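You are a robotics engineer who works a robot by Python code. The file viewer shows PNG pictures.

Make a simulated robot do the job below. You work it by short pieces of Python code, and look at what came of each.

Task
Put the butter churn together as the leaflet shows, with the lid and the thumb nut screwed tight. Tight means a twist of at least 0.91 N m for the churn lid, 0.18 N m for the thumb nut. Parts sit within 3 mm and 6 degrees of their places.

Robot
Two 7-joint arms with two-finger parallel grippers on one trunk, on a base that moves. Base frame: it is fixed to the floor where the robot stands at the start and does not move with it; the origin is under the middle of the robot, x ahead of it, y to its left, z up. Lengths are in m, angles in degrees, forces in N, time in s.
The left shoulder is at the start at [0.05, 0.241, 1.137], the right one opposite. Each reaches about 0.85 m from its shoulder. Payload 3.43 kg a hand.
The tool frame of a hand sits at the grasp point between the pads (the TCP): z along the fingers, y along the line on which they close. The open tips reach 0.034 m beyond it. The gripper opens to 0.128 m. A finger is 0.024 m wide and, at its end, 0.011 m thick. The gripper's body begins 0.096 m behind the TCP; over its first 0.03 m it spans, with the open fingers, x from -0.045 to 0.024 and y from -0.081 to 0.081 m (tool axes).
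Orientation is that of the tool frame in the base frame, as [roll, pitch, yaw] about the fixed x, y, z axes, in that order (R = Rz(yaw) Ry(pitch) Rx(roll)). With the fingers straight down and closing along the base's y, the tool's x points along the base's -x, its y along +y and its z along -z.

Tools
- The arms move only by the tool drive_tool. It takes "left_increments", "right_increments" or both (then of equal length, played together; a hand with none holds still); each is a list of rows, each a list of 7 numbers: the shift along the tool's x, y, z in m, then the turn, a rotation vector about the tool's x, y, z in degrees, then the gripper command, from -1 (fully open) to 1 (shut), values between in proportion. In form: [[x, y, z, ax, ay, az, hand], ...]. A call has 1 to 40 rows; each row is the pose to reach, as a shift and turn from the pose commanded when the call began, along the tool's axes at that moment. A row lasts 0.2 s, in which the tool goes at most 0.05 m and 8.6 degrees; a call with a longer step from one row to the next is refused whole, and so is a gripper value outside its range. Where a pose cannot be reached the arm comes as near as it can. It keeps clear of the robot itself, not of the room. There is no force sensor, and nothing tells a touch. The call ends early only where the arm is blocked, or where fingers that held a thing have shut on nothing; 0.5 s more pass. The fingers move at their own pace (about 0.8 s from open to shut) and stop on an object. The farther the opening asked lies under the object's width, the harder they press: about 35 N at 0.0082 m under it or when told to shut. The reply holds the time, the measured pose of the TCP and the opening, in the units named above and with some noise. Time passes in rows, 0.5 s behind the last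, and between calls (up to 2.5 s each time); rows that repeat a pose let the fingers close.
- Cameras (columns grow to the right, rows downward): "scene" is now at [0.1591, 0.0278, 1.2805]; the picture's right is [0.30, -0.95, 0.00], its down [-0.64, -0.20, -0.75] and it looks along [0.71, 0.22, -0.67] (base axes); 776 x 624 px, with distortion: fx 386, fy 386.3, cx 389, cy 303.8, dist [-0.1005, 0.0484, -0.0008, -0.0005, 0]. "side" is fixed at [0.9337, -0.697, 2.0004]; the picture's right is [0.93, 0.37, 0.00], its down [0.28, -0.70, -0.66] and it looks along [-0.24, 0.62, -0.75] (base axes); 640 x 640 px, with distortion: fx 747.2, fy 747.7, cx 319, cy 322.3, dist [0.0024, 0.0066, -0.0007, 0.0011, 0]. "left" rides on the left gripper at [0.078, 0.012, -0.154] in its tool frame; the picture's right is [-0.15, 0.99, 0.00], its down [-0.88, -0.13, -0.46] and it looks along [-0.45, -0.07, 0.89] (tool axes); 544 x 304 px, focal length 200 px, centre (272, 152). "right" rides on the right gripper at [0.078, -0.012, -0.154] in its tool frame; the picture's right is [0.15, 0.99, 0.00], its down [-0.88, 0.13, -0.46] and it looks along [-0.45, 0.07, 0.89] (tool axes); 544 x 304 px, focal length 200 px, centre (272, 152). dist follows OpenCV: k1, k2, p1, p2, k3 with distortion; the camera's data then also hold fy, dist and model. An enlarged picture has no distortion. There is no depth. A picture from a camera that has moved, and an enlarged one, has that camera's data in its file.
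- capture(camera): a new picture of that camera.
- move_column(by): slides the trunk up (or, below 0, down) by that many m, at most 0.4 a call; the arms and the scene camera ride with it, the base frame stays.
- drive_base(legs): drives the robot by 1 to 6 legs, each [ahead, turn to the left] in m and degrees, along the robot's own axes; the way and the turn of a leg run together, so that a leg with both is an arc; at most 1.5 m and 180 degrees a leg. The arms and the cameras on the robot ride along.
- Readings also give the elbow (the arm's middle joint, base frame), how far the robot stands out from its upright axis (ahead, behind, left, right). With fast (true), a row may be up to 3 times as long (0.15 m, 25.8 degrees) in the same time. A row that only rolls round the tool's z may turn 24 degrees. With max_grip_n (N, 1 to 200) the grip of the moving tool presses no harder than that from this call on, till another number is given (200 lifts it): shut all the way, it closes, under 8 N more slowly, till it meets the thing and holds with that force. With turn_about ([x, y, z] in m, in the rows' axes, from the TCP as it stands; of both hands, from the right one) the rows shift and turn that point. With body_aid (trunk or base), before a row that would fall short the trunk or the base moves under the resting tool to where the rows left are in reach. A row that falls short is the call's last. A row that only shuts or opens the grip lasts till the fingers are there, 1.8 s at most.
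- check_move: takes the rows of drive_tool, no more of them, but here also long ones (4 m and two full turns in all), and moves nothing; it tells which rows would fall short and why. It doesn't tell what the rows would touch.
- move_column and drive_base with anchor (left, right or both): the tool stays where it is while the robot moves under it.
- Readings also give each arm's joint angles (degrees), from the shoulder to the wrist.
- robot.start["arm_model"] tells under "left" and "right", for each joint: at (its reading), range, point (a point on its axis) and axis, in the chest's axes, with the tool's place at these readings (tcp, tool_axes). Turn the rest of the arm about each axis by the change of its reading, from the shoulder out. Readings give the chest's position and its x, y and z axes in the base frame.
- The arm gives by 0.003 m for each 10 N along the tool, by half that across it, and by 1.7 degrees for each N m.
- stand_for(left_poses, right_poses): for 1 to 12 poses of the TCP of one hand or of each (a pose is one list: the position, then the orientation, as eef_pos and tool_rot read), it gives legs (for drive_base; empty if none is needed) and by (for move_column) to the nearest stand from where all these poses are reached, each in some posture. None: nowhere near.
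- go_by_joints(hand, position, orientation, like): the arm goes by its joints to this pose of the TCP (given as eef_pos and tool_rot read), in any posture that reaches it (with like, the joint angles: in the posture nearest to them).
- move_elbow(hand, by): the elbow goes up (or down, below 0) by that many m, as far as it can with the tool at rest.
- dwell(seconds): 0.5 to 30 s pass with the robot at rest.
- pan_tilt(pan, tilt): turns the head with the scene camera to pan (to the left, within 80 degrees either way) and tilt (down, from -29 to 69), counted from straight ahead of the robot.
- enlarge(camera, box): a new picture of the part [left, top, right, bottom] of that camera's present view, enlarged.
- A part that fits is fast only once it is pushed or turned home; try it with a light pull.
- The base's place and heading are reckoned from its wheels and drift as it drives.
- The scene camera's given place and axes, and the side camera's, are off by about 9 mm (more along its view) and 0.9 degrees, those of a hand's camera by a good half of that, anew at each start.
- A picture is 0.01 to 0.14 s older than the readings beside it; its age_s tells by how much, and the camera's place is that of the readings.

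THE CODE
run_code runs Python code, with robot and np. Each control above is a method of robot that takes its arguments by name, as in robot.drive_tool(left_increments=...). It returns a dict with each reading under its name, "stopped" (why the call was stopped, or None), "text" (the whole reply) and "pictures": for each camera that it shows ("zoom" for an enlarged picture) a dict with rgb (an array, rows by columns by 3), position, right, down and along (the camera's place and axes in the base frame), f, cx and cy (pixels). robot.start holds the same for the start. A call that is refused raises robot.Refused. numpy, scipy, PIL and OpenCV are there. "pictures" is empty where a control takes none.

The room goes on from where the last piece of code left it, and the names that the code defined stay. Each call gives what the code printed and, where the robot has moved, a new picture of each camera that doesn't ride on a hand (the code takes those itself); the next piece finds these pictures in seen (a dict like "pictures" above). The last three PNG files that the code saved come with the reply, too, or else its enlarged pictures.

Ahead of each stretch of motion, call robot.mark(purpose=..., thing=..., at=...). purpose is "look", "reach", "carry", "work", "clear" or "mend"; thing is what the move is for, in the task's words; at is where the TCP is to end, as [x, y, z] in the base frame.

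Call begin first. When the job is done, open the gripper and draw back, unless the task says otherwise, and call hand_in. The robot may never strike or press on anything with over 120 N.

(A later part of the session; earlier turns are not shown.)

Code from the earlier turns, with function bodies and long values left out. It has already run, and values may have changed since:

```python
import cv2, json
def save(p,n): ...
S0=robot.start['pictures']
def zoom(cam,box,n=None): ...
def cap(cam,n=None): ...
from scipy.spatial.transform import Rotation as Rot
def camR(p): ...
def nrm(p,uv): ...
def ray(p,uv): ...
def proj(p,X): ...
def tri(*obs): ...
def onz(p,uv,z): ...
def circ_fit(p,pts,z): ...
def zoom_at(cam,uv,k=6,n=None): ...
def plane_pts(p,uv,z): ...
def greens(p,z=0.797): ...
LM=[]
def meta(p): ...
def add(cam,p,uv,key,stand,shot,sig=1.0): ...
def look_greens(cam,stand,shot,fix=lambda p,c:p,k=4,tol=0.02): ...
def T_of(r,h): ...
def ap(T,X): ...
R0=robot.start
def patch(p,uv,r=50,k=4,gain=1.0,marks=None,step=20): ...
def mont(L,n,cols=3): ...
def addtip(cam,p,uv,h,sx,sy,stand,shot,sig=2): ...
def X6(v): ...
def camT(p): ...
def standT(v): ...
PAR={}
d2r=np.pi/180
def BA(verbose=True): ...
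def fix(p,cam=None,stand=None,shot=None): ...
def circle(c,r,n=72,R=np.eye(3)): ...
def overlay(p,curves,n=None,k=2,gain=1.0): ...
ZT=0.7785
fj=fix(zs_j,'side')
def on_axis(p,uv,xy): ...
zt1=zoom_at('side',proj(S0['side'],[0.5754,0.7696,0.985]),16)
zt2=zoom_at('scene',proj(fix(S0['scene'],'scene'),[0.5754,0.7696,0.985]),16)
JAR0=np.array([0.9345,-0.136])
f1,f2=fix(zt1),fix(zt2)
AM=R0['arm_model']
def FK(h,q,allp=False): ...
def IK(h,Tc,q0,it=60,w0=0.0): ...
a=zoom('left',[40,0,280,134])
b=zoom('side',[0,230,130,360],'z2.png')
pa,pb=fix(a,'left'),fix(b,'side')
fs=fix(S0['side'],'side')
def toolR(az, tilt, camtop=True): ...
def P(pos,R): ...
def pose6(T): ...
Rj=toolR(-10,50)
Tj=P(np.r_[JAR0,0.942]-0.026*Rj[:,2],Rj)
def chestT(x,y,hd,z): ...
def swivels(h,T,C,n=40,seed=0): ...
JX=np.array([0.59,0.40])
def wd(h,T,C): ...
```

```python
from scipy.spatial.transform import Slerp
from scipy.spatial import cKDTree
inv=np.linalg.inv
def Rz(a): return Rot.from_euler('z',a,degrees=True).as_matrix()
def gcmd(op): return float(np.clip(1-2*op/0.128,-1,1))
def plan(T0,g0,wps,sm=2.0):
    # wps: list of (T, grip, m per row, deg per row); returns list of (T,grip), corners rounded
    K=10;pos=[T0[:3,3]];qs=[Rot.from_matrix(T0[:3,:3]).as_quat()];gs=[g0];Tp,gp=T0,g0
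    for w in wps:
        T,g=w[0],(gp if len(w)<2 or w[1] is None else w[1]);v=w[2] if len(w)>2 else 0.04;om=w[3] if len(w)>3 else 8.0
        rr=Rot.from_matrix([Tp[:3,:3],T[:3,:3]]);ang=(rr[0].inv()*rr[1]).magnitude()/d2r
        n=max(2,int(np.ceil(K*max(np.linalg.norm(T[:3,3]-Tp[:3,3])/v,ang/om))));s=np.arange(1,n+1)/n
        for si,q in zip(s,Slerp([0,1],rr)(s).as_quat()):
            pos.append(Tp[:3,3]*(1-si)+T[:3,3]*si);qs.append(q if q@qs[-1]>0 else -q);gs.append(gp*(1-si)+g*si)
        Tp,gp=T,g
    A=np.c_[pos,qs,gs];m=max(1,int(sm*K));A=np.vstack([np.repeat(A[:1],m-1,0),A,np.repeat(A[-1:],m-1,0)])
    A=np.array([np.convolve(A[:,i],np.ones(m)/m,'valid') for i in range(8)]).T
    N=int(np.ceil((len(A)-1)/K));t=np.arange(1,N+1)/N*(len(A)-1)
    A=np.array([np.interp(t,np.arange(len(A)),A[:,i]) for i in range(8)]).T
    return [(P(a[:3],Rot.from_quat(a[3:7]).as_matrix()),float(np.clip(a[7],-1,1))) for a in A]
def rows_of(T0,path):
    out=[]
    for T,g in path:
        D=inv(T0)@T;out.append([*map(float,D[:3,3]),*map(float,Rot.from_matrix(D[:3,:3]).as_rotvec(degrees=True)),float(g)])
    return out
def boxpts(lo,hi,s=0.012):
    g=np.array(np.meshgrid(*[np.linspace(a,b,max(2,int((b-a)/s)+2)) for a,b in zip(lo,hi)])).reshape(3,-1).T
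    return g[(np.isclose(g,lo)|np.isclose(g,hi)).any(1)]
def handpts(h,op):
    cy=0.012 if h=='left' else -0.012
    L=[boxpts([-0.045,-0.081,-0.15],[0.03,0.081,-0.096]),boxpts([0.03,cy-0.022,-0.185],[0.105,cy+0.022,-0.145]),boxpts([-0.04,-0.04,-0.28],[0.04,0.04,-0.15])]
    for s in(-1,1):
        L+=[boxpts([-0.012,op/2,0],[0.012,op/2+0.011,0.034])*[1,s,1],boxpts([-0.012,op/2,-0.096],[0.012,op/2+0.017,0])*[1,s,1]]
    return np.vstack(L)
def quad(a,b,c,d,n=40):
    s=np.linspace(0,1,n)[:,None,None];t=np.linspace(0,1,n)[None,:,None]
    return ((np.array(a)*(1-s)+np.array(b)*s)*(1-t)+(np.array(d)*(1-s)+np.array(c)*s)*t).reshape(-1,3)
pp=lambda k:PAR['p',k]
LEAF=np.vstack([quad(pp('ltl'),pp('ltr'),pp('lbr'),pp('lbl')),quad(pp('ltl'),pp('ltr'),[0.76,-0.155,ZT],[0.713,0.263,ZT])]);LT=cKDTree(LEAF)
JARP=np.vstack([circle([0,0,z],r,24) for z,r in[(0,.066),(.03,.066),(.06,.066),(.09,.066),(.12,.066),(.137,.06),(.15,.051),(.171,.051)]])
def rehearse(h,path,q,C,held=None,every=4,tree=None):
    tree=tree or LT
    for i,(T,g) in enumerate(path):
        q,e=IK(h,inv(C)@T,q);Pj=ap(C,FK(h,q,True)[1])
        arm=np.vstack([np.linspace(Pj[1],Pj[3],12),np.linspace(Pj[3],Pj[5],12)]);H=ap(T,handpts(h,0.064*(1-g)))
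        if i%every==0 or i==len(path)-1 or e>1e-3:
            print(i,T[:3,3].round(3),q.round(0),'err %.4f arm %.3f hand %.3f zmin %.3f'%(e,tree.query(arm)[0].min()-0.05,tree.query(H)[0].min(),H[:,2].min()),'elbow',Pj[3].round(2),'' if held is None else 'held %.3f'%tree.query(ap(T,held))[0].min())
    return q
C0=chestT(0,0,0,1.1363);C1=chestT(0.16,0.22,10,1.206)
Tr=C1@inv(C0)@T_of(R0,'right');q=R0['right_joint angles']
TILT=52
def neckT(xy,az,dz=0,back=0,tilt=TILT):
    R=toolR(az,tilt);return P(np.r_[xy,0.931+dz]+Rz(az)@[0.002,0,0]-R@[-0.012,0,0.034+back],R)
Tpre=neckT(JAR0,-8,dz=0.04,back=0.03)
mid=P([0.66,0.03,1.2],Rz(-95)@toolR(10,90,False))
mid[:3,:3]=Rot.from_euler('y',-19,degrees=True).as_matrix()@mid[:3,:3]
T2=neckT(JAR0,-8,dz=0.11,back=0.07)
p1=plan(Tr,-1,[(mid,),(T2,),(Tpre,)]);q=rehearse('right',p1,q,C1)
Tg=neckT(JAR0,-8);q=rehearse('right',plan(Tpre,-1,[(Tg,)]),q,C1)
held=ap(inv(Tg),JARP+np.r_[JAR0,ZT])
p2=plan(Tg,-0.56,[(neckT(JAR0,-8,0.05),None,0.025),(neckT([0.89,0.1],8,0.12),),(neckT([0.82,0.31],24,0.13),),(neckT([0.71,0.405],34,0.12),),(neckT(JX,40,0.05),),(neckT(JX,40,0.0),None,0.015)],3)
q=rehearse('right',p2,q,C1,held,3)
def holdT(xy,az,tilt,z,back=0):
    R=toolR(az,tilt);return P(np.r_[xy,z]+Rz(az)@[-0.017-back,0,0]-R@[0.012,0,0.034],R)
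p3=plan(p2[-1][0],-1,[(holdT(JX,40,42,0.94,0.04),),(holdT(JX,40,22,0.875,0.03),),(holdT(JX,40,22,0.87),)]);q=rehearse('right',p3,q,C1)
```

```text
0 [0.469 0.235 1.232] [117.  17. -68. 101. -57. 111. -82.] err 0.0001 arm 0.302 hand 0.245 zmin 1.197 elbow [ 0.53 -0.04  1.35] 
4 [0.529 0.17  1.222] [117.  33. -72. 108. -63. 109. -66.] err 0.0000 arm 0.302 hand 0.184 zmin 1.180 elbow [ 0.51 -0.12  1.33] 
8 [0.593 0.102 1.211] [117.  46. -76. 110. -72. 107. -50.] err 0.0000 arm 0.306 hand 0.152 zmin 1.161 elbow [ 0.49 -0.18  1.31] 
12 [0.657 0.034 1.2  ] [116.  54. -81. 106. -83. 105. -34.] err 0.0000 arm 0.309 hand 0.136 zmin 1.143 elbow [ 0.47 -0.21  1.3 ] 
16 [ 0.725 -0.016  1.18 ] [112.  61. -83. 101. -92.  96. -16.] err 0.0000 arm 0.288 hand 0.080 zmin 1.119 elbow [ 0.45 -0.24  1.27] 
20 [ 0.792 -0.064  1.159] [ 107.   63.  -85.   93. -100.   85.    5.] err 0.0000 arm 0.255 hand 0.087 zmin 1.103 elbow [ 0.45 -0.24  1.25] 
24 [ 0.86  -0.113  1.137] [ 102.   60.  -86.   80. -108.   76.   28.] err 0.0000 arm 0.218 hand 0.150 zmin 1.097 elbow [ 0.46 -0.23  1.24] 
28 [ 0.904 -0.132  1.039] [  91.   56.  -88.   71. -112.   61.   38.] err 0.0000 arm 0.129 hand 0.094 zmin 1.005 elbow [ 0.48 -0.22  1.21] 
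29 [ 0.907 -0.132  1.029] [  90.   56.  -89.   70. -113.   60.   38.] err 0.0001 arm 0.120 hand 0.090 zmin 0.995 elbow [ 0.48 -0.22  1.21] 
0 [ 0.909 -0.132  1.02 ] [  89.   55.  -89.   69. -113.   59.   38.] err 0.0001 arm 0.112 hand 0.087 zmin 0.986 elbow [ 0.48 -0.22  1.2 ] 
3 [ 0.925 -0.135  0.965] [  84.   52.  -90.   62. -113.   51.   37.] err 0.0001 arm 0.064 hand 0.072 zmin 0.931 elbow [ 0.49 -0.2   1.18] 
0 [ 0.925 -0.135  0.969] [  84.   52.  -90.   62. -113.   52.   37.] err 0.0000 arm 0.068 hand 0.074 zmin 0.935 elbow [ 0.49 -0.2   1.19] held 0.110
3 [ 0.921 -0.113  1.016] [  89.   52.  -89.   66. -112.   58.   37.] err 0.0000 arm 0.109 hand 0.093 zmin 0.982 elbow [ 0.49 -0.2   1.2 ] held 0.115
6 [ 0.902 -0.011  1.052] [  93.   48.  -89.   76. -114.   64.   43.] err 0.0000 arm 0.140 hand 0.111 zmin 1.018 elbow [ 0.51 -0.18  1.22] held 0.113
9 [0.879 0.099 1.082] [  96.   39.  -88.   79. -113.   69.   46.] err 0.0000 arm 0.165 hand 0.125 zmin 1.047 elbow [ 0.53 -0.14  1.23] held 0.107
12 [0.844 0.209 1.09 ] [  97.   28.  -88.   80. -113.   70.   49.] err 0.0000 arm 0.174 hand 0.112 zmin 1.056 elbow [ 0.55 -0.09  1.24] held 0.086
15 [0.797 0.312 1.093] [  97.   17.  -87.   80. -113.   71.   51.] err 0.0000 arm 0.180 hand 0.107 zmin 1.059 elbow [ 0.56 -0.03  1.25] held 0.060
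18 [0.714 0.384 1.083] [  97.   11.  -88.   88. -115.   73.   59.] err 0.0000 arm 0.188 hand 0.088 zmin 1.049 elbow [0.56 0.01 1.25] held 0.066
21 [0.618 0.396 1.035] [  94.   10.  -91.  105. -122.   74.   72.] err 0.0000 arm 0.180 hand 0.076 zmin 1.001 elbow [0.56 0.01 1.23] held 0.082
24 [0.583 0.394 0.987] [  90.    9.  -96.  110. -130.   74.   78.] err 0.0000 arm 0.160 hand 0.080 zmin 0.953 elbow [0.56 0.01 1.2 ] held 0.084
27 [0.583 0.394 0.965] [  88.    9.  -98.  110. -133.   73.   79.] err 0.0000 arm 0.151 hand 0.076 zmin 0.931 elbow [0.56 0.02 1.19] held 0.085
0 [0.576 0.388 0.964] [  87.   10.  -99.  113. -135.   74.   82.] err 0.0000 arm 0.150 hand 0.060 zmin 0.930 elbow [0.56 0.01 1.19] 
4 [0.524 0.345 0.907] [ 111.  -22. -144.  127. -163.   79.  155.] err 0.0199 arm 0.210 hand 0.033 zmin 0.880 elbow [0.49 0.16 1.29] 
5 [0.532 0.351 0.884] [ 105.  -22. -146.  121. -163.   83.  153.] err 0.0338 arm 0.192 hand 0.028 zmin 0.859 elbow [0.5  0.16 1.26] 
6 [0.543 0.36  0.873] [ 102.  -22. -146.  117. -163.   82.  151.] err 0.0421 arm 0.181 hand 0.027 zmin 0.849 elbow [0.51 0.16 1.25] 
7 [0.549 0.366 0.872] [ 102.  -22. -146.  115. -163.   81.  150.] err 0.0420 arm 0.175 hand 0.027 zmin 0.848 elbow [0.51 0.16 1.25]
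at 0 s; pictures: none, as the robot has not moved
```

```python
C1=chestT(0.15,0.26,8,1.206);JX=np.array([0.585,0.41])
q,e=IK('right',inv(C1)@Tg,[80,35,-80,62,67,-51,-143]);print(q,e)
p2=plan(Tg,-0.56,[(neckT(JAR0,-8,0.05),None,0.025),(neckT([0.89,0.1],8,0.12),),(neckT([0.82,0.31],24,0.13),),(neckT([0.71,0.41],30,0.12),),(neckT(JX,35,0.05),),(neckT(JX,35,0.0),None,0.015)],3)
q=rehearse('right',p2,q,C1,held,6)
for az,tl in[(35,25),(45,28)]:
    p3=plan(p2[-1][0],-1,[(holdT(JX,az,42,0.94,0.03),),(holdT(JX,az,tl,0.875,0.02),),(holdT(JX,az,tl,0.87),)]);qh=rehearse('right',p3,q,C1)
    print('wrist in chest',FK('right',qh,True)[1][[3,5]])
print('crank')
Rk=toolR(-3,35);Tk=P(np.array([0.608,-0.252,0.82])-Rk[:,2]*0.018,Rk)
Tk2=Tk.copy();Tk2[:3,3]+=[-0.03,0,0.08]
p4=plan(p3[-1][0],-1,[(P([0.47,0.28,0.95],toolR(50,45)),),(P([0.5,0,0.98],toolR(30,55)),),(Tk2,),(Tk,)]);q=rehearse('right',p4,qh,C1)
print('left')
Tl=C1@inv(C0)@T_of(R0,'left');ql=R0['left_joint angles']
D=lambda x,y,z,az:P([x,y,z],toolR(az,90,False))
pl=plan(Tl,-1,[(D(0.575,0.77,1.08,28),),(D(0.575,0.77,0.98,28),),(D(0.575,0.77,1.06,28),),(D(0.58,0.58,1.19,28),),(D(*JX,1.18,28),),(D(*JX,0.99,28),),(D(*JX,1.08,28),),(D(0.647,0.59,1.05,28),),(D(0.647,0.59,0.815,28),)]);rehearse('left',pl,ql,C1,every=3)
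```

```text
[  79.9248   46.9912  -80.9295   50.3331   68.8155  -51.402  -155.449 ] 8.629682952636413e-06
0 [ 0.925 -0.135  0.969] [  80.   47.  -81.   51.   69.  -52. -156.] err 0.0000 arm 0.065 hand 0.074 zmin 0.935 elbow [ 0.48 -0.15  1.17] held 0.110
6 [ 0.901 -0.01   1.053] [  89.   46.  -81.   69.   66.  -64. -146.] err 0.0000 arm 0.137 hand 0.111 zmin 1.019 elbow [ 0.49 -0.15  1.2 ] held 0.113
12 [0.843 0.213 1.091] [  93.   30.  -81.   79.   65.  -72. -137.] err 0.0000 arm 0.169 hand 0.111 zmin 1.056 elbow [ 0.53 -0.07  1.22] held 0.085
18 [0.712 0.39  1.083] [  94.   12.  -83.   90.   62.  -77. -122.] err 0.0000 arm 0.185 hand 0.089 zmin 1.049 elbow [0.54 0.02 1.23] held 0.070
24 [0.577 0.405 0.987] [  85.   11.  -92.  113.   48.  -80. -101.] err 0.0000 arm 0.156 hand 0.093 zmin 0.953 elbow [0.54 0.03 1.18] held 0.096
27 [0.577 0.405 0.965] [  83.   11.  -95.  112.   44.  -79. -100.] err 0.0000 arm 0.149 hand 0.089 zmin 0.931 elbow [0.54 0.03 1.17] held 0.096
0 [0.57  0.399 0.964] [ 83.  12. -95. 115.  42. -79. -98.] err 0.0000 arm 0.148 hand 0.073 zmin 0.930 elbow [0.54 0.03 1.17] 
4 [0.527 0.37  0.892] [  69.   13. -119.  123.   -8.  -86.  -76.] err 0.0000 arm 0.126 hand 0.049 zmin 0.865 elbow [0.52 0.01 1.09] 
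6 [0.542 0.38  0.873] [  67.   12. -121.  117.  -14.  -83.  -73.] err 0.0001 arm 0.124 hand 0.047 zmin 0.848 elbow [0.52 0.02 1.08] 
wrist in chest [[ 0.3289 -0.2903 -0.1277]
 [ 0.2139 -0.0331 -0.2327]]
0 [0.571 0.398 0.964] [  83.   12.  -95.  115.   42.  -78. -100.] err 0.0000 arm 0.148 hand 0.072 zmin 0.930 elbow [0.54 0.02 1.17] 
4 [0.536 0.361 0.894] [  67.   25. -113.  126.   -8.  -68.  -89.] err 0.0000 arm 0.141 hand 0.035 zmin 0.866 elbow [ 0.51 -0.05  1.09] 
6 [0.548 0.373 0.875] [  64.   24. -113.  120.  -14.  -65.  -86.] err 0.0001 arm 0.137 hand 0.032 zmin 0.849 elbow [ 0.5  -0.04  1.07] 
wrist in chest [[ 0.3086 -0.3495 -0.1335]
 [ 0.2432 -0.0691 -0.2198]]
crank
0 [0.542 0.366 0.881] [  65.   25. -113.  123.  -12.  -66.  -87.] err 0.0000 arm 0.139 hand 0.032 zmin 0.854 elbow [ 0.51 -0.05  1.08] 
3 [0.484 0.296 0.937] [  75.   35. -109.  143.   13.  -72.  -99.] err 0.0098 arm 0.169 hand 0.036 zmin 0.905 elbow [ 0.51 -0.1   1.13] 
4 [0.474 0.264 0.95 ] [  64.   41.  -93.  143.   25.  -73. -115.] err 0.0367 arm 0.179 hand 0.050 zmin 0.917 elbow [ 0.48 -0.13  1.1 ] 
5 [0.476 0.227 0.956] [  48.   47.  -72.  143.   33.  -75. -130.] err 0.0547 arm 0.204 hand 0.056 zmin 0.922 elbow [ 0.43 -0.16  1.06] 
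6 [0.48  0.188 0.96 ] [  34.   54.  -53.  143.   43.  -73. -142.] err 0.0662 arm 0.205 hand 0.059 zmin 0.926 elbow [ 0.39 -0.19  1.05] 
7 [0.484 0.15  0.964] [  25.   64.  -38.  143.   53.  -68. -149.] err 0.0712 arm 0.204 hand 0.063 zmin 0.930 elbow [ 0.35 -0.23  1.08] 
8 [0.488 0.111 0.968] [  21.   81.  -35.  143.   63.  -54. -151.] err 0.0701 arm 0.212 hand 0.067 zmin 0.934 elbow [ 0.31 -0.27  1.16] 
9 [0.492 0.072 0.972] [  31.   97.  -48.  143.   70.  -40. -154.] err 0.0637 arm 0.227 hand 0.072 zmin 0.938 elbow [ 0.28 -0.28  1.23] 
10 [0.496 0.034 0.976] [  40.  107.  -58.  143.   78.  -35. -161.] err 0.0531 arm 0.245 hand 0.076 zmin 0.942 elbow [ 0.24 -0.28  1.27] 
11 [ 0.502 -0.004  0.976] [  46.  114.  -67.  143.   79.  -31. -165.] err 0.0404 arm 0.262 hand 0.078 zmin 0.941 elbow [ 0.2  -0.27  1.29] 
12 [ 0.51  -0.041  0.969] [  56.  118.  -81.  143.   72.  -27. -163.] err 0.0265 arm 0.274 hand 0.075 zmin 0.933 elbow [ 0.17 -0.27  1.28] 
13 [ 0.519 -0.077  0.959] [  65.  122.  -94.  143.   59.  -25. -155.] err 0.0101 arm 0.284 hand 0.070 zmin 0.923 elbow [ 0.14 -0.26  1.27] 
16 [ 0.547 -0.186  0.928] [  82.  125. -115.  130.   39.  -16. -142.] err 0.0000 arm 0.274 hand 0.054 zmin 0.896 elbow [ 0.11 -0.26  1.22] 
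20 [ 0.59  -0.251  0.84 ] [ 108.  118. -146.  108.  -12.  -11.  -94.] err 0.0002 arm 0.203 hand 0.006 zmin 0.811 elbow [ 0.15 -0.27  1.15] 
21 [ 0.593 -0.251  0.83 ] [ 101.  110. -146.  106.  -43.  -15.  -57.] err 0.0002 arm 0.195 hand 0.004 zmin 0.801 elbow [ 0.18 -0.28  1.17] 
left
0 [0.397 0.55  1.235] [  -0.  134.   38.  117.  -35.   95. -134.] err 0.0002 arm 0.528 hand 0.370 zmin 1.201 elbow [0.15 0.72 1.43] 
3 [0.458 0.625 1.182] [  -9.  129.   29.  111.  -48.   90. -139.] err 0.0000 arm 0.517 hand 0.365 zmin 1.148 elbow [0.18 0.74 1.4 ] 
6 [0.524 0.706 1.125] [ -23.  129.   25.   96.  -55.   83. -146.] err 0.0000 arm 0.519 hand 0.399 zmin 1.091 elbow [0.23 0.75 1.38] 
9 [0.574 0.769 1.054] [ -40.  131.   25.   80.  -55.   76. -152.] err 0.0000 arm 0.526 hand 0.440 zmin 1.020 elbow [0.28 0.75 1.35] 
12 [0.575 0.77  1.02 ] [ -44.  130.   24.   81.  -57.   71. -151.] err 0.0000 arm 0.513 hand 0.440 zmin 0.986 elbow [0.29 0.76 1.34] 
15 [0.577 0.706 1.104] [ -35.  136.   28.   85.  -52.   79. -144.] err 0.0000 arm 0.495 hand 0.382 zmin 1.070 elbow [0.28 0.73 1.38] 
18 [0.579 0.608 1.171] [ -31.  146.   35.   87.  -44.   84. -134.] err 0.0001 arm 0.463 hand 0.301 zmin 1.137 elbow [0.29 0.69 1.42] 
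21 [0.582 0.495 1.185] [ -56.  146.   81.   87.  -62.  101. -106.] err 0.0002 arm 0.405 hand 0.207 zmin 1.151 elbow [0.37 0.69 1.35] 
22 [0.584 0.455 1.183] [ -56.  146.   81.   90.  -61.   97. -101.] err 0.0280 arm 0.397 hand 0.176 zmin 1.149 elbow [0.37 0.69 1.35] 
23 [0.585 0.423 1.174] [-56. 146.  81.  93. -61.  94. -96.] err 0.0523 arm 0.386 hand 0.147 zmin 1.140 elbow [0.37 0.69 1.35] 
24 [0.585 0.41  1.146] [-65. 146.  88.  99. -68.  94. -93.] err 0.0924 arm 0.351 hand 0.121 zmin 1.112 elbow [0.39 0.69 1.32] 
25 [0.585 0.41  1.107] [-65. 146.  94. 100. -75.  96. -90.] err 0.0384 arm 0.376 hand 0.104 zmin 1.073 elbow [0.38 0.69 1.32] 
26 [0.585 0.41  1.067] [-65. 146.  77. 104. -70.  82. -93.] err 0.0373 arm 0.292 hand 0.096 zmin 1.033 elbow [0.39 0.7  1.32] 
27 [0.585 0.41  1.028] [-65. 146.  71. 106. -72.  75. -93.] err 0.0403 arm 0.268 hand 0.088 zmin 0.994 elbow [0.39 0.7  1.31] 
28 [0.585 0.41  1.01 ] [-65. 146.  68. 107. -73.  72. -93.] err 0.0428 arm 0.259 hand 0.085 zmin 0.976 elbow [0.39 0.7  1.31] 
29 [0.585 0.41  1.031] [-65. 146.  71. 106. -72.  76. -93.] err 0.0399 arm 0.270 hand 0.089 zmin 0.997 elbow [0.39 0.7  1.31] 
30 [0.587 0.415 1.064] [-65. 146.  76. 103. -70.  82. -94.] err 0.0349 arm 0.290 hand 0.099 zmin 1.030 elbow [0.39 0.7  1.31] 
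31 [0.595 0.438 1.075] [-65. 146.  77.  99. -70.  85. -97.] err 0.0240 arm 0.300 hand 0.118 zmin 1.041 elbow [0.39 0.7  1.32] 
32 [0.607 0.474 1.069] [ -65.  146.   74.   94.  -70.   86. -103.] err 0.0095 arm 0.303 hand 0.146 zmin 1.035 elbow [0.39 0.7  1.31] 
33 [0.62  0.511 1.063] [ -65.  145.   71.   89.  -70.   86. -110.] err 0.0000 arm 0.313 hand 0.179 zmin 1.029 elbow [0.39 0.7  1.31] 
36 [0.647 0.59  1.016] [ -65.  143.   58.   81.  -68.   78. -124.] err 0.0000 arm 0.343 hand 0.254 zmin 0.982 elbow [0.38 0.71 1.31] 
38 [0.647 0.59  0.936] [ -65.  146.   43.   84.  -63.   62. -125.] err 0.0092 arm 0.313 hand 0.247 zmin 0.902 elbow [0.39 0.7  1.3 ] 
39 [0.647 0.59  0.897] [ -65.  146.   38.   87.  -63.   54. -125.] err 0.0250 arm 0.311 hand 0.246 zmin 0.863 elbow [0.39 0.7  1.3 ] 
40 [0.647 0.59  0.857] [ -65.  146.   32.   90.  -64.   46. -124.] err 0.0446 arm 0.315 hand 0.246 zmin 0.823 elbow [0.39 0.7  1.3 ] 
41 [0.647 0.59  0.826] [ -65.  146.   29.   93.  -64.   40. -123.] err 0.0621 arm 0.321 hand 0.246 zmin 0.792 elbow [0.39 0.7  1.3 ] 
42 [0.647 0.59  0.815] [ -65.  146.   27.   93.  -65.   38. -123.] err 0.0687 arm 0.323 hand 0.246 zmin 0.781 elbow [0.39 0.7  1.3 ]
at 0 s; pictures: none, as the robot has not moved
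```

```python
for az,tl in[(45,28),(60,33),(70,33)]:
    T=holdT(JX,az,tl,0.87);print(az,tl,'clear',LT.query(ap(T,handpts('right',0.128)))[0].min().round(3))
    for q,el in sorted(swivels('right',T,C1,30),key=lambda a:a[1][2]):
        if q[1]<90: print('  ',q.round(0),el.round(2))
qa=np.array(R0['right_joint angles']);T2=neckT(JAR0,-8,dz=0.13,back=0.05)
qb,e=IK('right',inv(C1)@T2,[98,48,-80,65,70,-72,-155]);print(qb,e)
for s in np.linspace(0,1,9):
    T=C1@FK('right',qa*(1-s)+qb*s);print(T[:3,3],T[:3,2])
qa=np.array(R0['left_joint angles'])
qb,e=IK('left',inv(C1)@D(0.575,0.77,1.10,28),[105,60,-80,80,-85,95,-50]);print(qb,e)
for s in np.linspace(0,1,9):
    T=C1@FK('left',qa*(1-s)+qb*s);print(T[:3,3],T[:3,2])
```

```text
45 28 clear 0.032
   [  -5.    8.  -43.  120.   -6.  -50. -171.] [ 0.22 -0.    0.9 ]
   [  -4.    9.  -44.  120.   -7.  -50. -169.] [ 0.23 -0.01  0.9 ]
   [   3.   15.  -52.  120.   -9.  -51. -156.] [ 0.27 -0.03  0.9 ]
   [  11.   20.  -60.  120.  -12.  -53. -144.] [ 0.31 -0.05  0.92]
   [-20. -13. -28. 120.   2. -49. 155.] [0.14 0.09 0.92]
   [-23. -19. -25. 120.   5. -49. 146.] [0.12 0.12 0.93]
   [-23. -20. -24. 120.   5. -49. 144.] [0.12 0.13 0.93]
   [-24. -22. -23. 120.   6. -49. 141.] [0.12 0.14 0.94]
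   [-24. -22. -23. 120.   6. -49. 141.] [0.12 0.14 0.94]
   [  29.   27.  -77.  120.  -14.  -57. -123.] [ 0.39 -0.07  0.96]
   [  33.   28.  -82.  120.  -14.  -58. -118.] [ 0.41 -0.07  0.97]
   [  36.   28.  -84.  120.  -15.  -58. -116.] [ 0.42 -0.07  0.98]
60 33 clear 0.009
   [  4.  13. -37. 119.  23. -57. 171.] [ 0.28 -0.02  0.9 ]
   [   7.   17.  -41.  119. -157.   56.   -4.] [ 0.3  -0.04  0.91]
   [-12. -21. -14. 119.  18. -72. 130.] [0.18 0.14 0.92]
   [-12. -22. -14. 119.  18. -72. 130.] [0.18 0.14 0.92]
   [-12. -22. -14. 119.  18. -72. 129.] [0.18 0.14 0.92]
   [-12. -22. -14. 119.  18. -72. 129.] [0.18 0.14 0.92]
   [ -12.  -22.  -14.  119. -162.   72.  -51.] [0.18 0.14 0.92]
   [-12. -22. -14. 119.  18. -72. 129.] [0.18 0.14 0.92]
   [ -12.  -22.  -14.  119. -162.   72.  -51.] [0.18 0.14 0.92]
   [ -12.  -22.  -14.  119. -162.   72.  -51.] [0.18 0.14 0.92]
   [  16.   24.  -51.  119.   21.  -51. -171.] [ 0.34 -0.07  0.93]
   [  16.   24.  -51.  119.   21.  -51. -171.] [ 0.34 -0.07  0.93]
   [  22.   28.  -58.  119.   19.  -49. -162.] [ 0.37 -0.09  0.95]
   [  27.   31.  -64.  119.   18.  -47. -155.] [ 0.39 -0.1   0.97]
   [  30.   32.  -67.  119. -163.   46.   28.] [ 0.4  -0.1   0.97]
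   [  42.   35.  -80.  119.   13.  -44. -138.] [ 0.43 -0.11  1.01]
   [  54.   35.  -93.  119.    7.  -42. -123.] [ 0.47 -0.1   1.05]
   [  74.   31. -115.  119.   -3.  -41.  -96.] [ 0.51 -0.08  1.12]
   [  89.   23. -131.  119.  -12.  -43.  -72.] [ 0.54 -0.04  1.19]
   [  98.   13. -142.  119.  163.   47.  126.] [0.54 0.01 1.23]
   [ 100.   10. -145.  119.  -18.  -48.  -49.] [0.54 0.03 1.24]
70 33 clear 0.001
   [ -3. -11. -13. 115.  32. -77. 131.] [0.23 0.09 0.9 ]
   [  -4.  -20.   -8.  115. -152.   81.  -57.] [0.22 0.13 0.91]
   [ -5. -22.  -7. 115.  27. -82. 121.] [0.21 0.14 0.92]
   [ -5. -22.  -7. 115.  26. -82. 121.] [0.21 0.14 0.92]
   [ -5. -22.  -7. 115.  26. -82. 121.] [0.21 0.14 0.92]
   [  -5.  -22.   -7.  115. -154.   82.  -59.] [0.21 0.14 0.92]
   [  -5.  -22.   -7.  115. -154.   82.  -59.] [0.21 0.14 0.92]
   [  17.   25.  -45.  115. -139.   51.  -12.] [ 0.35 -0.07  0.94]
   [ 19.  26. -47. 115.  41. -49. 171.] [ 0.36 -0.08  0.94]
   [  27.   32.  -57.  115. -140.   43.   -0.] [ 0.39 -0.1   0.97]
   [  32.   34.  -64.  115. -141.   40.    6.] [ 0.4  -0.11  0.99]
   [  35.   35.  -66.  115.   38.  -39. -171.] [ 0.41 -0.11  0.99]
   [  35.   35.  -67.  115.   38.  -39. -171.] [ 0.41 -0.11  0.99]
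   [  35.   35.  -67.  115.   38.  -38. -170.] [ 0.41 -0.11  1.  ]
   [  42.   37.  -75.  115.   35.  -35. -162.] [ 0.43 -0.12  1.02]
   [  58.   39.  -93.  115. -155.   28.   39.] [ 0.47 -0.12  1.07]
   [  61.   38.  -96.  115.   22.  -27. -136.] [ 0.48 -0.12  1.08]
   [  69.   37. -106.  115.   13.  -25. -122.] [ 0.49 -0.11  1.11]
   [  90.   27. -131.  115.  161.   27.  108.] [ 0.53 -0.06  1.19]
   [  91.   26. -133.  115.  -20.  -27.  -70.] [ 0.53 -0.06  1.2 ]
[  97.5867   51.6782  -79.6762   60.1657   70.4286  -71.6486 -155.3923] 9.991316180128884e-05
[0.4549 0.2689 1.2324] [ 0.0014  0.0033 -1.    ]
[0.4202 0.3362 1.2708] [-0.3814  0.3915 -0.8374]
[0.441  0.3879 1.3646] [-0.5206  0.7467 -0.414 ]
[0.5382 0.3949 1.4688] [-0.3203  0.944   0.0797]
[0.6912 0.3384 1.5288] [0.1399 0.901  0.4105]
[0.8473 0.2238 1.5087] [0.6435 0.638  0.4229]
[0.9488 0.0818 1.4094] [0.9529 0.2803 0.1163]
[ 0.9629 -0.0465  1.2671] [ 0.933  -0.0023 -0.3598]
[ 0.8945 -0.1304  1.1345] [ 0.6097 -0.0857 -0.788 ]
[ 102.2855   61.3659  -83.8522   76.4144  -88.1361  107.8274 -144.3376] 7.5743012139073575e-06
[0.3923 0.5433 1.2409] [-0.0004 -0.0004 -1.    ]
[0.4048 0.621  1.2582] [ 0.1425 -0.0878 -0.9859]
[0.4075 0.6918 1.2498] [ 0.2414 -0.1701 -0.9554]
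[0.4147 0.7443 1.218 ] [ 0.2887 -0.249  -0.9245]
[0.4344 0.773  1.1739] [ 0.2834 -0.3151 -0.9058]
[0.4663 0.7799 1.1308] [ 0.2315 -0.3475 -0.9086]
[0.5045 0.7736 1.0997] [ 0.1497 -0.3186 -0.936 ]
[0.5423 0.7665 1.0874] [ 0.0639 -0.2049 -0.9767]
[0.575 0.77  1.1  ] [-0. -0. -1.]
at 0 s; pictures: none, as the robot has not moved
```

```python
print('wall foot',onz(fs,(230,293),0),onz(fs,(90,268),0))
TILT=44
def neckT(xy,az,dz=0,back=0):
    R=toolR(az,TILT);return P(np.r_[xy,0.931+dz]+Rz(az)@[0.002,0,0]-R@[-0.012,0,0.034+back],R)
for zc in(1.1363,1.18):
    C1=chestT(0.14,0.41,14,zc);print('=====',zc)
    Tr=C1@inv(C0)@T_of(R0,'right');q=R0['right_joint angles']
    Tg=neckT(JAR0,-18);T2=neckT(JAR0,-18,dz=0.11,back=0.06)
    mid=P([0.65,0.12,1.19],Rot.from_rotvec(Rz(-18)@[0,-22,0],degrees=True).as_matrix()@toolR(-92,90,False))
    q=rehearse('right',plan(Tr,-1,[(mid,),(T2,),(Tg,)]),q,C1,every=6)
    held=ap(inv(Tg),JARP+np.r_[JAR0,ZT])
    p2=plan(Tg,-0.56,[(neckT(JAR0,-18,0.05),None,0.025),(neckT([0.89,0.1],0,0.12),),(neckT([0.82,0.31],16,0.13),),(neckT([0.71,0.41],30,0.12),),(neckT(JX,40,0.05),),(neckT(JX,40,0.0),None,0.015)],3)
    q=rehearse('right',p2,q,C1,held,6)
    p3=plan(p2[-1][0],-1,[(neckT(JX,40,0.07,0.01),),(D(0.56,0.22,1.12,250),),(D(0.56,0.18,1.12,300),),(D(0.6,0.4,1.12,30),),(D(0.647,0.59,1.06,90),),(D(0.647,0.59,0.816,90),),(D(0.647,0.59,1.06,90),),(D(*JX,1.06,90),),(D(*JX,0.97,90),)])
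    q=rehearse('right',p3,q,C1,every=7)
    ql,e=IK('left',inv(C1)@D(0.575,0.77,1.08,118),[105,60,-80,80,-85,95,-50])
    pl=plan(D(0.575,0.77,1.08,118),0,[(D(0.575,0.77,0.98,118),),(D(0.575,0.77,1.06,118),),(D(0.58,0.58,1.18,118),),(D(*JX,1.17,118),),(D(*JX,0.99,118),),(D(*JX,1.07,118),),(D(0.45,0.68,1.1,110),),(holdT(JX,-70,30,0.92,0.1),-1),(holdT(JX,-70,18,0.86,0.0),)]);rehearse('left',pl,ql,C1,every=4)
```

```text
0.0000 arm 0.385 hand 0.163 zmin 0.837 elbow [0.27 0.87 0.97] 
===== 1.18
0 [0.447 0.444 1.206] [117.  18. -68. 102. -57. 111. -82.] err 0.0001 arm 0.270 hand 0.263 zmin 1.172 elbow [0.52 0.18 1.32] 
6 [0.535 0.303 1.199] [119.  47. -72. 114. -65. 113. -59.] err 0.0000 arm 0.276 hand 0.184 zmin 1.154 elbow [0.49 0.03 1.29] 
12 [0.627 0.156 1.192] [122.  67. -81. 110. -84. 114. -44.] err 0.0000 arm 0.298 hand 0.136 zmin 1.134 elbow [ 0.43 -0.05  1.26] 
18 [0.727 0.041 1.165] [ 116.   78.  -84.   98. -100.   97.  -24.] err 0.0000 arm 0.269 hand 0.057 zmin 1.100 elbow [ 0.39 -0.08  1.22] 
24 [ 0.828 -0.065  1.132] [ 108.   78.  -88.   78. -108.   72.    7.] err 0.0000 arm 0.209 hand 0.118 zmin 1.083 elbow [ 0.4  -0.08  1.21] 
30 [ 0.91  -0.128  1.003] [  89.   67.  -92.   51. -105.   44.   24.] err 0.0001 arm 0.075 hand 0.046 zmin 0.971 elbow [ 0.45 -0.05  1.18] 
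32 [ 0.921 -0.132  0.963] [  84.   63.  -92.   44. -101.   39.   21.] err 0.0000 arm 0.040 hand 0.044 zmin 0.931 elbow [ 0.46 -0.03  1.16] 
0 [ 0.921 -0.132  0.967] [  85.   63.  -92.   44. -101.   39.   21.] err 0.0000 arm 0.044 hand 0.045 zmin 0.935 elbow [ 0.46 -0.03  1.16] held 0.110
6 [ 0.897 -0.008  1.051] [  96.   70.  -92.   73. -112.   53.   33.] err 0.0000 arm 0.119 hand 0.084 zmin 1.018 elbow [ 0.44 -0.06  1.19] held 0.113
12 [0.838 0.211 1.089] [ 101.   62.  -91.   98. -116.   64.   47.] err 0.0000 arm 0.157 hand 0.098 zmin 1.056 elbow [ 0.47 -0.03  1.21] held 0.086
18 [0.707 0.388 1.081] [ 101.   52.  -90.  120. -119.   68.   61.] err 0.0000 arm 0.183 hand 0.074 zmin 1.048 elbow [0.5  0.01 1.22] held 0.070
23 [0.576 0.401 1.   ] [  92.   56.  -96.  143. -136.   67.   72.] err 0.0059 arm 0.197 hand 0.091 zmin 0.967 elbow [ 0.49 -0.    1.19] held 0.095
24 [0.574 0.401 0.985] [  90.   55.  -98.  143. -140.   67.   73.] err 0.0060 arm 0.191 hand 0.088 zmin 0.953 elbow [ 0.49 -0.    1.18] held 0.096
25 [0.574 0.401 0.973] [  88.   55. -100.  143. -143.   66.   74.] err 0.0043 arm 0.187 hand 0.086 zmin 0.941 elbow [ 0.49 -0.    1.17] held 0.095
26 [0.574 0.401 0.966] [  87.   55. -101.  143. -145.   66.   75.] err 0.0030 arm 0.184 hand 0.084 zmin 0.934 elbow [ 0.49 -0.    1.17] held 0.096
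27 [0.574 0.401 0.963] [  87.   55. -101.  143. -146.   66.   75.] err 0.0024 arm 0.184 hand 0.084 zmin 0.931 elbow [ 0.49 -0.    1.17] held 0.096
0 [0.573 0.4   0.974] [  89.   55. -100.  143. -143.   66.   74.] err 0.0052 arm 0.187 hand 0.073 zmin 0.941 elbow [ 0.49 -0.    1.17] 
1 [0.571 0.399 1.003] [  95.   56.  -98.  143. -134.   67.   72.] err 0.0106 arm 0.199 hand 0.078 zmin 0.971 elbow [ 0.49 -0.    1.19] 
2 [0.569 0.39  1.034] [ 101.   58.  -94.  143. -122.   67.   66.] err 0.0100 arm 0.220 hand 0.078 zmin 1.001 elbow [ 0.48 -0.01  1.21] 
7 [0.562 0.269 1.098] [117.  66. -89. 124. -72.  92.  13.] err 0.0001 arm 0.267 hand 0.043 zmin 1.059 elbow [ 0.44 -0.05  1.25] 
14 [0.56  0.188 1.12 ] [117.  69. -86. 116. -68. 111. -44.] err 0.0001 arm 0.272 hand 0.061 zmin 1.086 elbow [ 0.43 -0.06  1.24] 
21 [0.58 0.29 1.12] [112.  50. -83. 108. -69. 107. -89.] err 0.0000 arm 0.247 hand 0.108 zmin 1.086 elbow [0.49 0.02 1.26] 
28 [0.608 0.432 1.11 ] [ 106.   24.  -82.   88.  -75.  105. -139.] err 0.0000 arm 0.210 hand 0.116 zmin 1.076 elbow [0.54 0.15 1.26] 
32 [0.633 0.531 1.079] [  95.    6.  -71.   69.  -93.  109. -171.] err 0.0173 arm 0.158 hand 0.240 zmin 1.045 elbow [0.55 0.25 1.21] 
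33 [0.639 0.556 1.071] [  93.    6.  -71.   69.  -94.  107. -171.] err 0.0682 arm 0.150 hand 0.256 zmin 1.037 elbow [0.55 0.25 1.2 ] 
34 [0.644 0.578 1.06 ] [  91.    7.  -71.   69.  -95.  105. -171.] err 0.1166 arm 0.142 hand 0.267 zmin 1.026 elbow [0.55 0.24 1.19] 
35 [0.647 0.589 1.034] [  89.    2.  -73.   77. -102.  103. -171.] err 0.0899 arm 0.136 hand 0.264 zmin 1.000 elbow [0.55 0.27 1.18] 
36 [0.647 0.59  0.996] [  92.    9.  -83.   72.  -95.   94. -171.] err 0.1365 arm 0.138 hand 0.247 zmin 0.962 elbow [0.55 0.23 1.19] 
37 [0.647 0.59  0.957] [  91.    9.  -89.   73.  -96.   89. -171.] err 0.1354 arm 0.130 hand 0.234 zmin 0.923 elbow [0.55 0.23 1.19] 
38 [0.647 0.59  0.918] [  93.    9.  -99.   73.  -94.   81. -171.] err 0.1344 arm 0.130 hand 0.228 zmin 0.884 elbow [0.55 0.24 1.19] 
39 [0.647 0.59  0.879] [  89.    6.  -99.   73.  -99.   78. -171.] err 0.1146 arm 0.116 hand 0.227 zmin 0.845 elbow [0.55 0.25 1.17] 
40 [0.647 0.59  0.843] [  88.    5. -104.   72. -100.   73. -171.] err 0.1100 arm 0.112 hand 0.226 zmin 0.809 elbow [0.55 0.26 1.16] 
41 [0.647 0.59  0.838] [  86.    3. -104.   73. -101.   72. -171.] err 0.0950 arm 0.113 hand 0.226 zmin 0.804 elbow [0.55 0.26 1.16] 
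42 [0.647 0.59  0.87 ] [  91.    8. -104.   72.  -96.   75. -171.] err 0.1403 arm 0.117 hand 0.226 zmin 0.836 elbow [0.55 0.24 1.18] 
43 [0.647 0.59  0.909] [  95.    6. -104.   74.  -91.   77. -171.] err 0.1040 arm 0.140 hand 0.227 zmin 0.875 elbow [0.55 0.25 1.2 ] 
44 [0.647 0.59  0.948] [  96.    5.  -99.   76.  -91.   82. -171.] err 0.0882 arm 0.153 hand 0.232 zmin 0.914 elbow [0.55 0.26 1.21] 
45 [0.647 0.59  0.987] [ 100.    9.  -97.   72.  -84.   85. -171.] err 0.1371 arm 0.164 hand 0.244 zmin 0.953 elbow [0.55 0.23 1.23] 
46 [0.647 0.59  1.026] [ 104.    6.  -97.   75.  -80.   86. -171.] err 0.1028 arm 0.196 hand 0.260 zmin 0.992 elbow [0.54 0.25 1.25] 
47 [0.643 0.578 1.052] [  91.    9.  -73.   72.  -94.  104. -171.] err 0.1328 arm 0.141 hand 0.265 zmin 1.018 elbow [0.55 0.23 1.19] 
48 [0.633 0.548 1.06 ] [  92.   12.  -73.   79.  -92.  106. -171.] err 0.1033 arm 0.144 hand 0.246 zmin 1.026 elbow [0.56 0.22 1.2 ] 
49 [0.62  0.511 1.06 ] [  92.   14.  -73.   88.  -91.  107. -171.] err 0.0679 arm 0.145 hand 0.220 zmin 1.026 elbow [0.56 0.21 1.2 ] 
50 [0.607 0.474 1.06 ] [  87.   19.  -66.   94.  -91.  112. -171.] err 0.0634 arm 0.130 hand 0.198 zmin 1.026 elbow [0.56 0.18 1.17] 
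51 [0.594 0.438 1.059] [  89.   23.  -66.  101.  -88.  114. -171.] err 0.0772 arm 0.136 hand 0.167 zmin 1.025 elbow [0.56 0.16 1.18] 
52 [0.587 0.415 1.044] [  86.   26.  -65.  105.  -88.  114. -171.] err 0.0767 arm 0.130 hand 0.145 zmin 1.010 elbow [0.55 0.14 1.17] 
53 [0.585 0.41  1.01 ] [  79.   31.  -64.  108.  -93.  111. -171.] err 0.0606 arm 0.118 hand 0.132 zmin 0.976 elbow [0.54 0.11 1.13] 
54 [0.585 0.41  0.981] [  94.   35.  -88.  109.  -87.   93. -171.] err 0.0567 arm 0.151 hand 0.108 zmin 0.947 elbow [0.54 0.1  1.2 ] 
55 [0.585 0.41  0.97 ] [  93.   33.  -89.  110.  -89.   92. -171.] err 0.0458 arm 0.147 hand 0.101 zmin 0.936 elbow [0.55 0.1  1.19] 
0 [0.575 0.77  1.07 ] [102.  42. -85.  85. -82. 103. -31.] err 0.0001 arm 0.533 hand 0.445 zmin 1.036 elbow [0.31 0.9  1.23] 
4 [0.575 0.769 1.033] [ 99.  43. -87.  88. -84.  99. -31.] err 0.0000 arm 0.517 hand 0.431 zmin 0.999 elbow [0.31 0.91 1.22] 
8 [0.578 0.662 1.128] [108.  28. -82.  83. -76. 108. -18.] err 0.0000 arm 0.474 hand 0.381 zmin 1.094 elbow [0.36 0.85 1.27] 
12 [0.582 0.521 1.177] [114.   6. -80.  69. -71. 109.  -8.] err 0.0000 arm 0.412 hand 0.280 zmin 1.143 elbow [0.4  0.74 1.31] 
16 [0.585 0.41  1.124] [111. -10. -83.  60. -73. 103.  -2.] err 0.0000 arm 0.312 hand 0.172 zmin 1.090 elbow [0.42 0.65 1.29] 
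20 [0.585 0.41  1.016] [101.  -7. -90.  70. -79.  92.   2.] err 0.0000 arm 0.222 hand 0.137 zmin 0.982 elbow [0.44 0.67 1.24] 
24 [0.541 0.497 1.08 ] [106.  10. -84.  90. -74.  98.   3.] err 0.0000 arm 0.335 hand 0.246 zmin 1.046 elbow [0.41 0.76 1.27] 
28 [0.471 0.638 1.095] [107.  39. -80. 112. -70. 103.  -6.] err 0.0000 arm 0.467 hand 0.379 zmin 1.061 elbow [0.32 0.89 1.26] 
32 [0.48  0.634 1.037] [ 92.  55. -77. 121. -75.  81. -17.] err 0.0000 arm 0.502 hand 0.389 zmin 1.001 elbow [0.26 0.94 1.19] 
36 [0.523 0.568 0.947] [ 65.  58. -79. 117. -75.  42. -40.] err 0.0002 arm 0.482 hand 0.291 zmin 0.917 elbow [0.23 0.94 1.11] 
40 [0.564 0.468 0.865] [ 43.  38. -73.  98. -63.  28. -71.] err 0.0000 arm 0.393 hand 0.172 zmin 0.843 elbow [0.26 0.87 1.  ] 
41 [0.567 0.46  0.859] [ 42.  36. -72.  96. -62.  28. -74.] err 0.0000 arm 0.385 hand 0.163 zmin 0.837 elbow [0.26 0.86 0.99]
at 0 s; pictures: none, as the robot has not moved
```

```python
print('wall foot',onz(fs,(230,293),0),onz(fs,(90,268),0))
def sim_legs(legs):
    x=y=th=0
    for s,a in legs:
        a*=d2r;c=s if abs(a)<1e-9 else 2*s/a*np.sin(a/2);x+=c*np.cos(th+a/2);y+=c*np.sin(th+a/2);th+=a;print(round(x,3),round(y,3),round(th/d2r,1),'u',round(x*.9934+y*.115,3))
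sim_legs([[0.0,80],[0.316,0],[0.133,-66]])
for az in(0,15,30,45,60): print(az,wd('right',neckT([0.6,0.405],az),C1),wd('right',neckT([0.6,0.405],az,0.06),C1),LT.query(ap(neckT([0.6,0.405],az),handpts('right',0.128)))[0].min())
```

```text
wall foot [-0.0865  0.9667  0.    ] [-0.642   0.8857  0.    ]
0.0 0.0 80.0 u 0.0
0.055 0.311 80.0 u 0.09
0.141 0.403 14.0 u 0.186
0 0.28005103927693276 0.2751206373855828 0.07807797920679904
15 0.2494460181153282 0.24389771722784087 0.071555312338004
30 0.23658872041133872 0.23073145243168255 0.06542880636928887
45 0.2451676365267345 0.23952025074190322 0.05542316832747013
60 0.27265455166336106 0.2675879015540643 0.030030956348551022
at 0 s; pictures: none, as the robot has not moved
```

```python
def show(r):
    print({k:v for k,v in r.items() if k not in('pictures','text','chest axes')})
sim_legs([[0.0,74],[0.216,0],[0.114,-64]])
robot.mark(purpose='reach',thing='butter churn jar',at=[0.925,-0.135,0.965])
r=robot.move_column(by=0.06);show(r)
r=robot.drive_base(legs=[[0.0,74],[0.216,0],[0.114,-64]]);show(r);print(r['pictures'].keys())
```

```text
0.0 0.0 74.0 u 0.0
0.06 0.208 74.0 u 0.083
0.14 0.28 10.0 u 0.171
{'stopped': None, 'time_s': 1.3, 'left_eef_pos': [0.2798, 0.2469, 1.2308], 'left_tool_rot': [-179.9, 0.0, -180.0], 'left_opening': 0.1282, 'left_joint angles': [0.1, 134.6, 39.3, 116.7, -33.5, 95.1, -134.0], 'left_elbow': [0.0658, 0.4521, 1.4277], 'right_eef_pos': [0.3034, -0.0333, 1.2204], 'right_tool_rot': [179.9, 0.0, 179.9], 'right_opening': 0.1277, 'right_joint angles': [116.5, 16.2, -67.7, 101.2, -57.0, 111.1, -83.4], 'right_elbow': [0.3187, -0.3103, 1.3418], 'trunk travel left (down, up)': [-0.368, 0.033], 'robot x, y, heading': [0.0003, 0.0004, 0.0], 'stands out': [0.381, 0.28, 0.527, 0.371], 'chest position': [0.001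, 0.0009, 1.1969], 'head pan, tilt': [17.3, 41.7]}
{'stopped': None, 'time_s': 9.1, 'left_eef_pos': [0.3743, 0.5679, 1.2299], 'left_tool_rot': [-180.0, 0.0, -170.9], 'left_opening': 0.1282, 'left_joint angles': [0.1, 134.6, 39.3, 116.6, -33.5, 95.2, -134.0], 'left_elbow': [0.1287, 0.7385, 1.4245], 'right_eef_pos': [0.4412, 0.2946, 1.2223], 'right_tool_rot': [179.9, 0.0, -170.9], 'right_opening': 0.1277, 'right_joint angles': [116.6, 16.1, -67.6, 101.2, -56.9, 111.2, -83.3], 'right_elbow': [0.5011, 0.0232, 1.3397], 'trunk travel left (down, up)': [-0.368, 0.033], 'robot x, y, heading': [0.1382, 0.2824, 8.9], 'stands out': [0.381, 0.28, 0.527, 0.37], 'chest position': [0.1376, 0.2798, 1.197], 'head pan, tilt': [17.3, 41.7]}
dict_keys([])
at 9 s; pictures: scene, side
```

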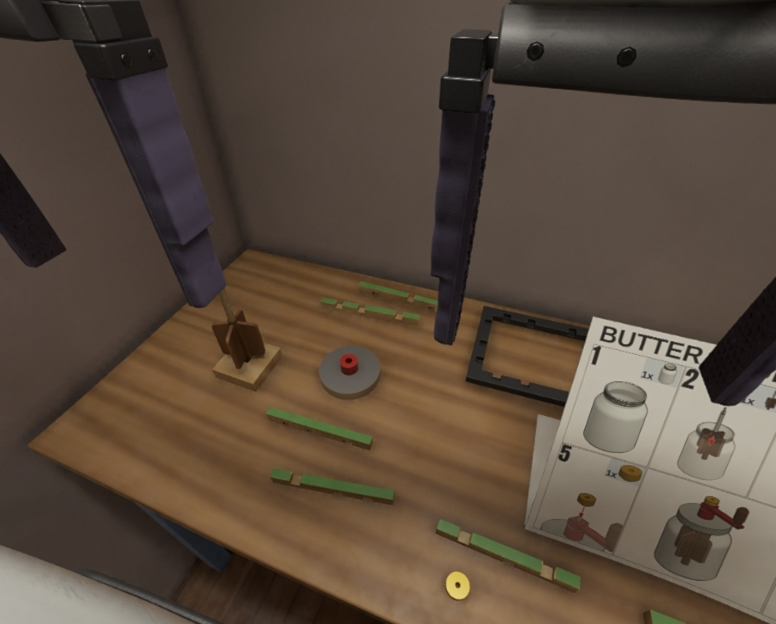

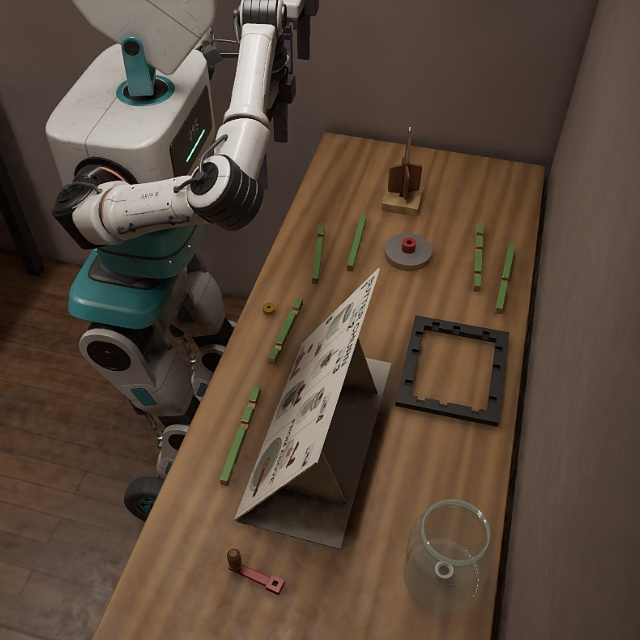

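```python
R1=r;STAND=1
for i in range(len(LM)):
    if ('p',f'g{i}') in PAR: LM[i]=(PAR['p',f'g{i}'].copy(),LM[i][1])
for cam in('scene','left','right'): look_greens(cam,1,1,fix=fix,tol=0.03)
BA()
a=zoom('scene',[640,340,776,600],'z1.png')
zc_l=zoom_at('scene',(350,370),6,'z2.png')
```

```text
scene 0 [-0.0034 -0.0017] 1.0 True
scene 1 [-0.0031 -0.0014] 1.004 True
scene 2 [-0.0037 -0.0015] 0.996 True
scene 5 [-0.0033 -0.0039] 0.997 True
scene 3 [-0.0027 -0.0033] 1.008 True
scene 4 [-0.0031 -0.0032] 0.995 True
scene 6 [-0.0033 -0.0037] 0.989 True
scene 7 [-0.0037 -0.0036] 0.99 True
scene 8 [-0.0052  0.0115] 0.624 False
scene 9 [-0.0046 -0.0015] 1.016 True
scene 10 [-0.0049 -0.0016] 1.001 True
scene 11 [-0.0053 -0.0015] 1.001 True
left 1 [-0.0031 -0.0013] 0.981 True
left 2 [-0.0037 -0.0013] 0.985 True
left 0 [-0.0034 -0.0017] 0.994 True
left 3 [-0.0051 -0.0035] 0.608 False
left 4 [-0.0067 -0.0034] 0.436 False
left 6 [-0.0098  0.0037] 0.205 False
left 9 [-0.0046 -0.001 ] 1.002 True
left 10 [-0.0051 -0.0008] 0.99 True
left 11 [-0.0055 -0.0003] 0.961 True
left 12 [-0.0062  0.0003] 1.006 True
left 13 [-0.0065  0.0003] 0.991 True
left 14 [-0.0073  0.0013] 0.978 True
right 2 [-0.0035 -0.002 ] 0.964 True
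right 1 [-0.0028 -0.0017] 0.965 True
right 0 [-0.0032 -0.0019] 0.974 True
right 7 [-0.0038 -0.004 ] 0.932 True
right 6 [-0.0033 -0.0039] 0.951 True
right 4 [-0.0028 -0.0032] 0.935 True
right 3 [-0.0021 -0.004 ] 0.923 True
right 5 [-0.0031 -0.0039] 0.949 True
right 8 [-0.0041 -0.0043] 0.939 True
right 11 [-0.0053 -0.0011] 0.948 True
right 10 [-0.0049 -0.0013] 0.961 True
right 9 [-0.0044 -0.0015] 0.957 True
right 13 [-0.0062 -0.0005] 0.961 True
right 12 [-0.0059 -0.0007] 0.979 True
right 14 [-0.0069  0.0001] 0.962 True
rms 0.3238003954736547
('m', 'scene') [ 0.0023  0.0077 -0.012   0.0053 -0.0028  0.0005] [0.0008 0.0008 0.0009 0.0011 0.0015 0.0013]
('m', 'side') [ 0.0048 -0.0027  0.0092  0.0007 -0.0043 -0.0034] [0.0021 0.0015 0.0035 0.001  0.0012 0.0011]
('m', 'left') [-0.0017  0.0046  0.0022 -0.004   0.0032 -0.005 ] [0.0008 0.0008 0.001  0.0015 0.0014 0.0015]
('m', 'right') [ 0.0019 -0.004   0.0047 -0.0039 -0.0063  0.0053] [0.0007 0.0008 0.001  0.0013 0.0013 0.0015]
tipg [0.0118 0.0007 0.0339] [0.0001 0.0002 0.0005]
gz [0.799] [0.0012]
('p', 'nut') [0.4177 0.3006 0.7952] [0.0007 0.0009 0.0014]
('p', 'crank') [ 0.682  -0.256   0.7908] [0.0014 0.0012 0.0014]
('p', 'knob') [ 0.6079 -0.2523  0.8371] [0.0012 0.0011 0.0012]
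('p', 'dtip') [0.5751 0.7682 1.0019] [0.0013 0.0021 0.0011]
('p', 'b1') [0.625  0.7302 0.8022] [0.0014 0.0021 0.0015]
('p', 'b2') [0.5359 0.7183 0.8028] [0.0013 0.0021 0.0015]
('p', 'b2b') [0.5358 0.7206 0.7792] [0.0013 0.0021 0.0016]
('p', 'ltl') [0.6713 0.2576 1.0436] [0.0016 0.0013 0.0013]
('p', 'ltr') [ 0.7178 -0.1606  1.0443] [0.0016 0.0012 0.0011]
('p', 'lbr') [ 0.5676 -0.1766  0.786 ] [0.0014 0.0012 0.0018]
('p', 'lbl') [0.5212 0.2404 0.785 ] [0.0014 0.0014 0.0021]
('s', 1) [ 0.0059 -0.0013  0.0057] [0.0009 0.0012 0.001 ]
at 9 s; pictures: z1.png, z2.png
```

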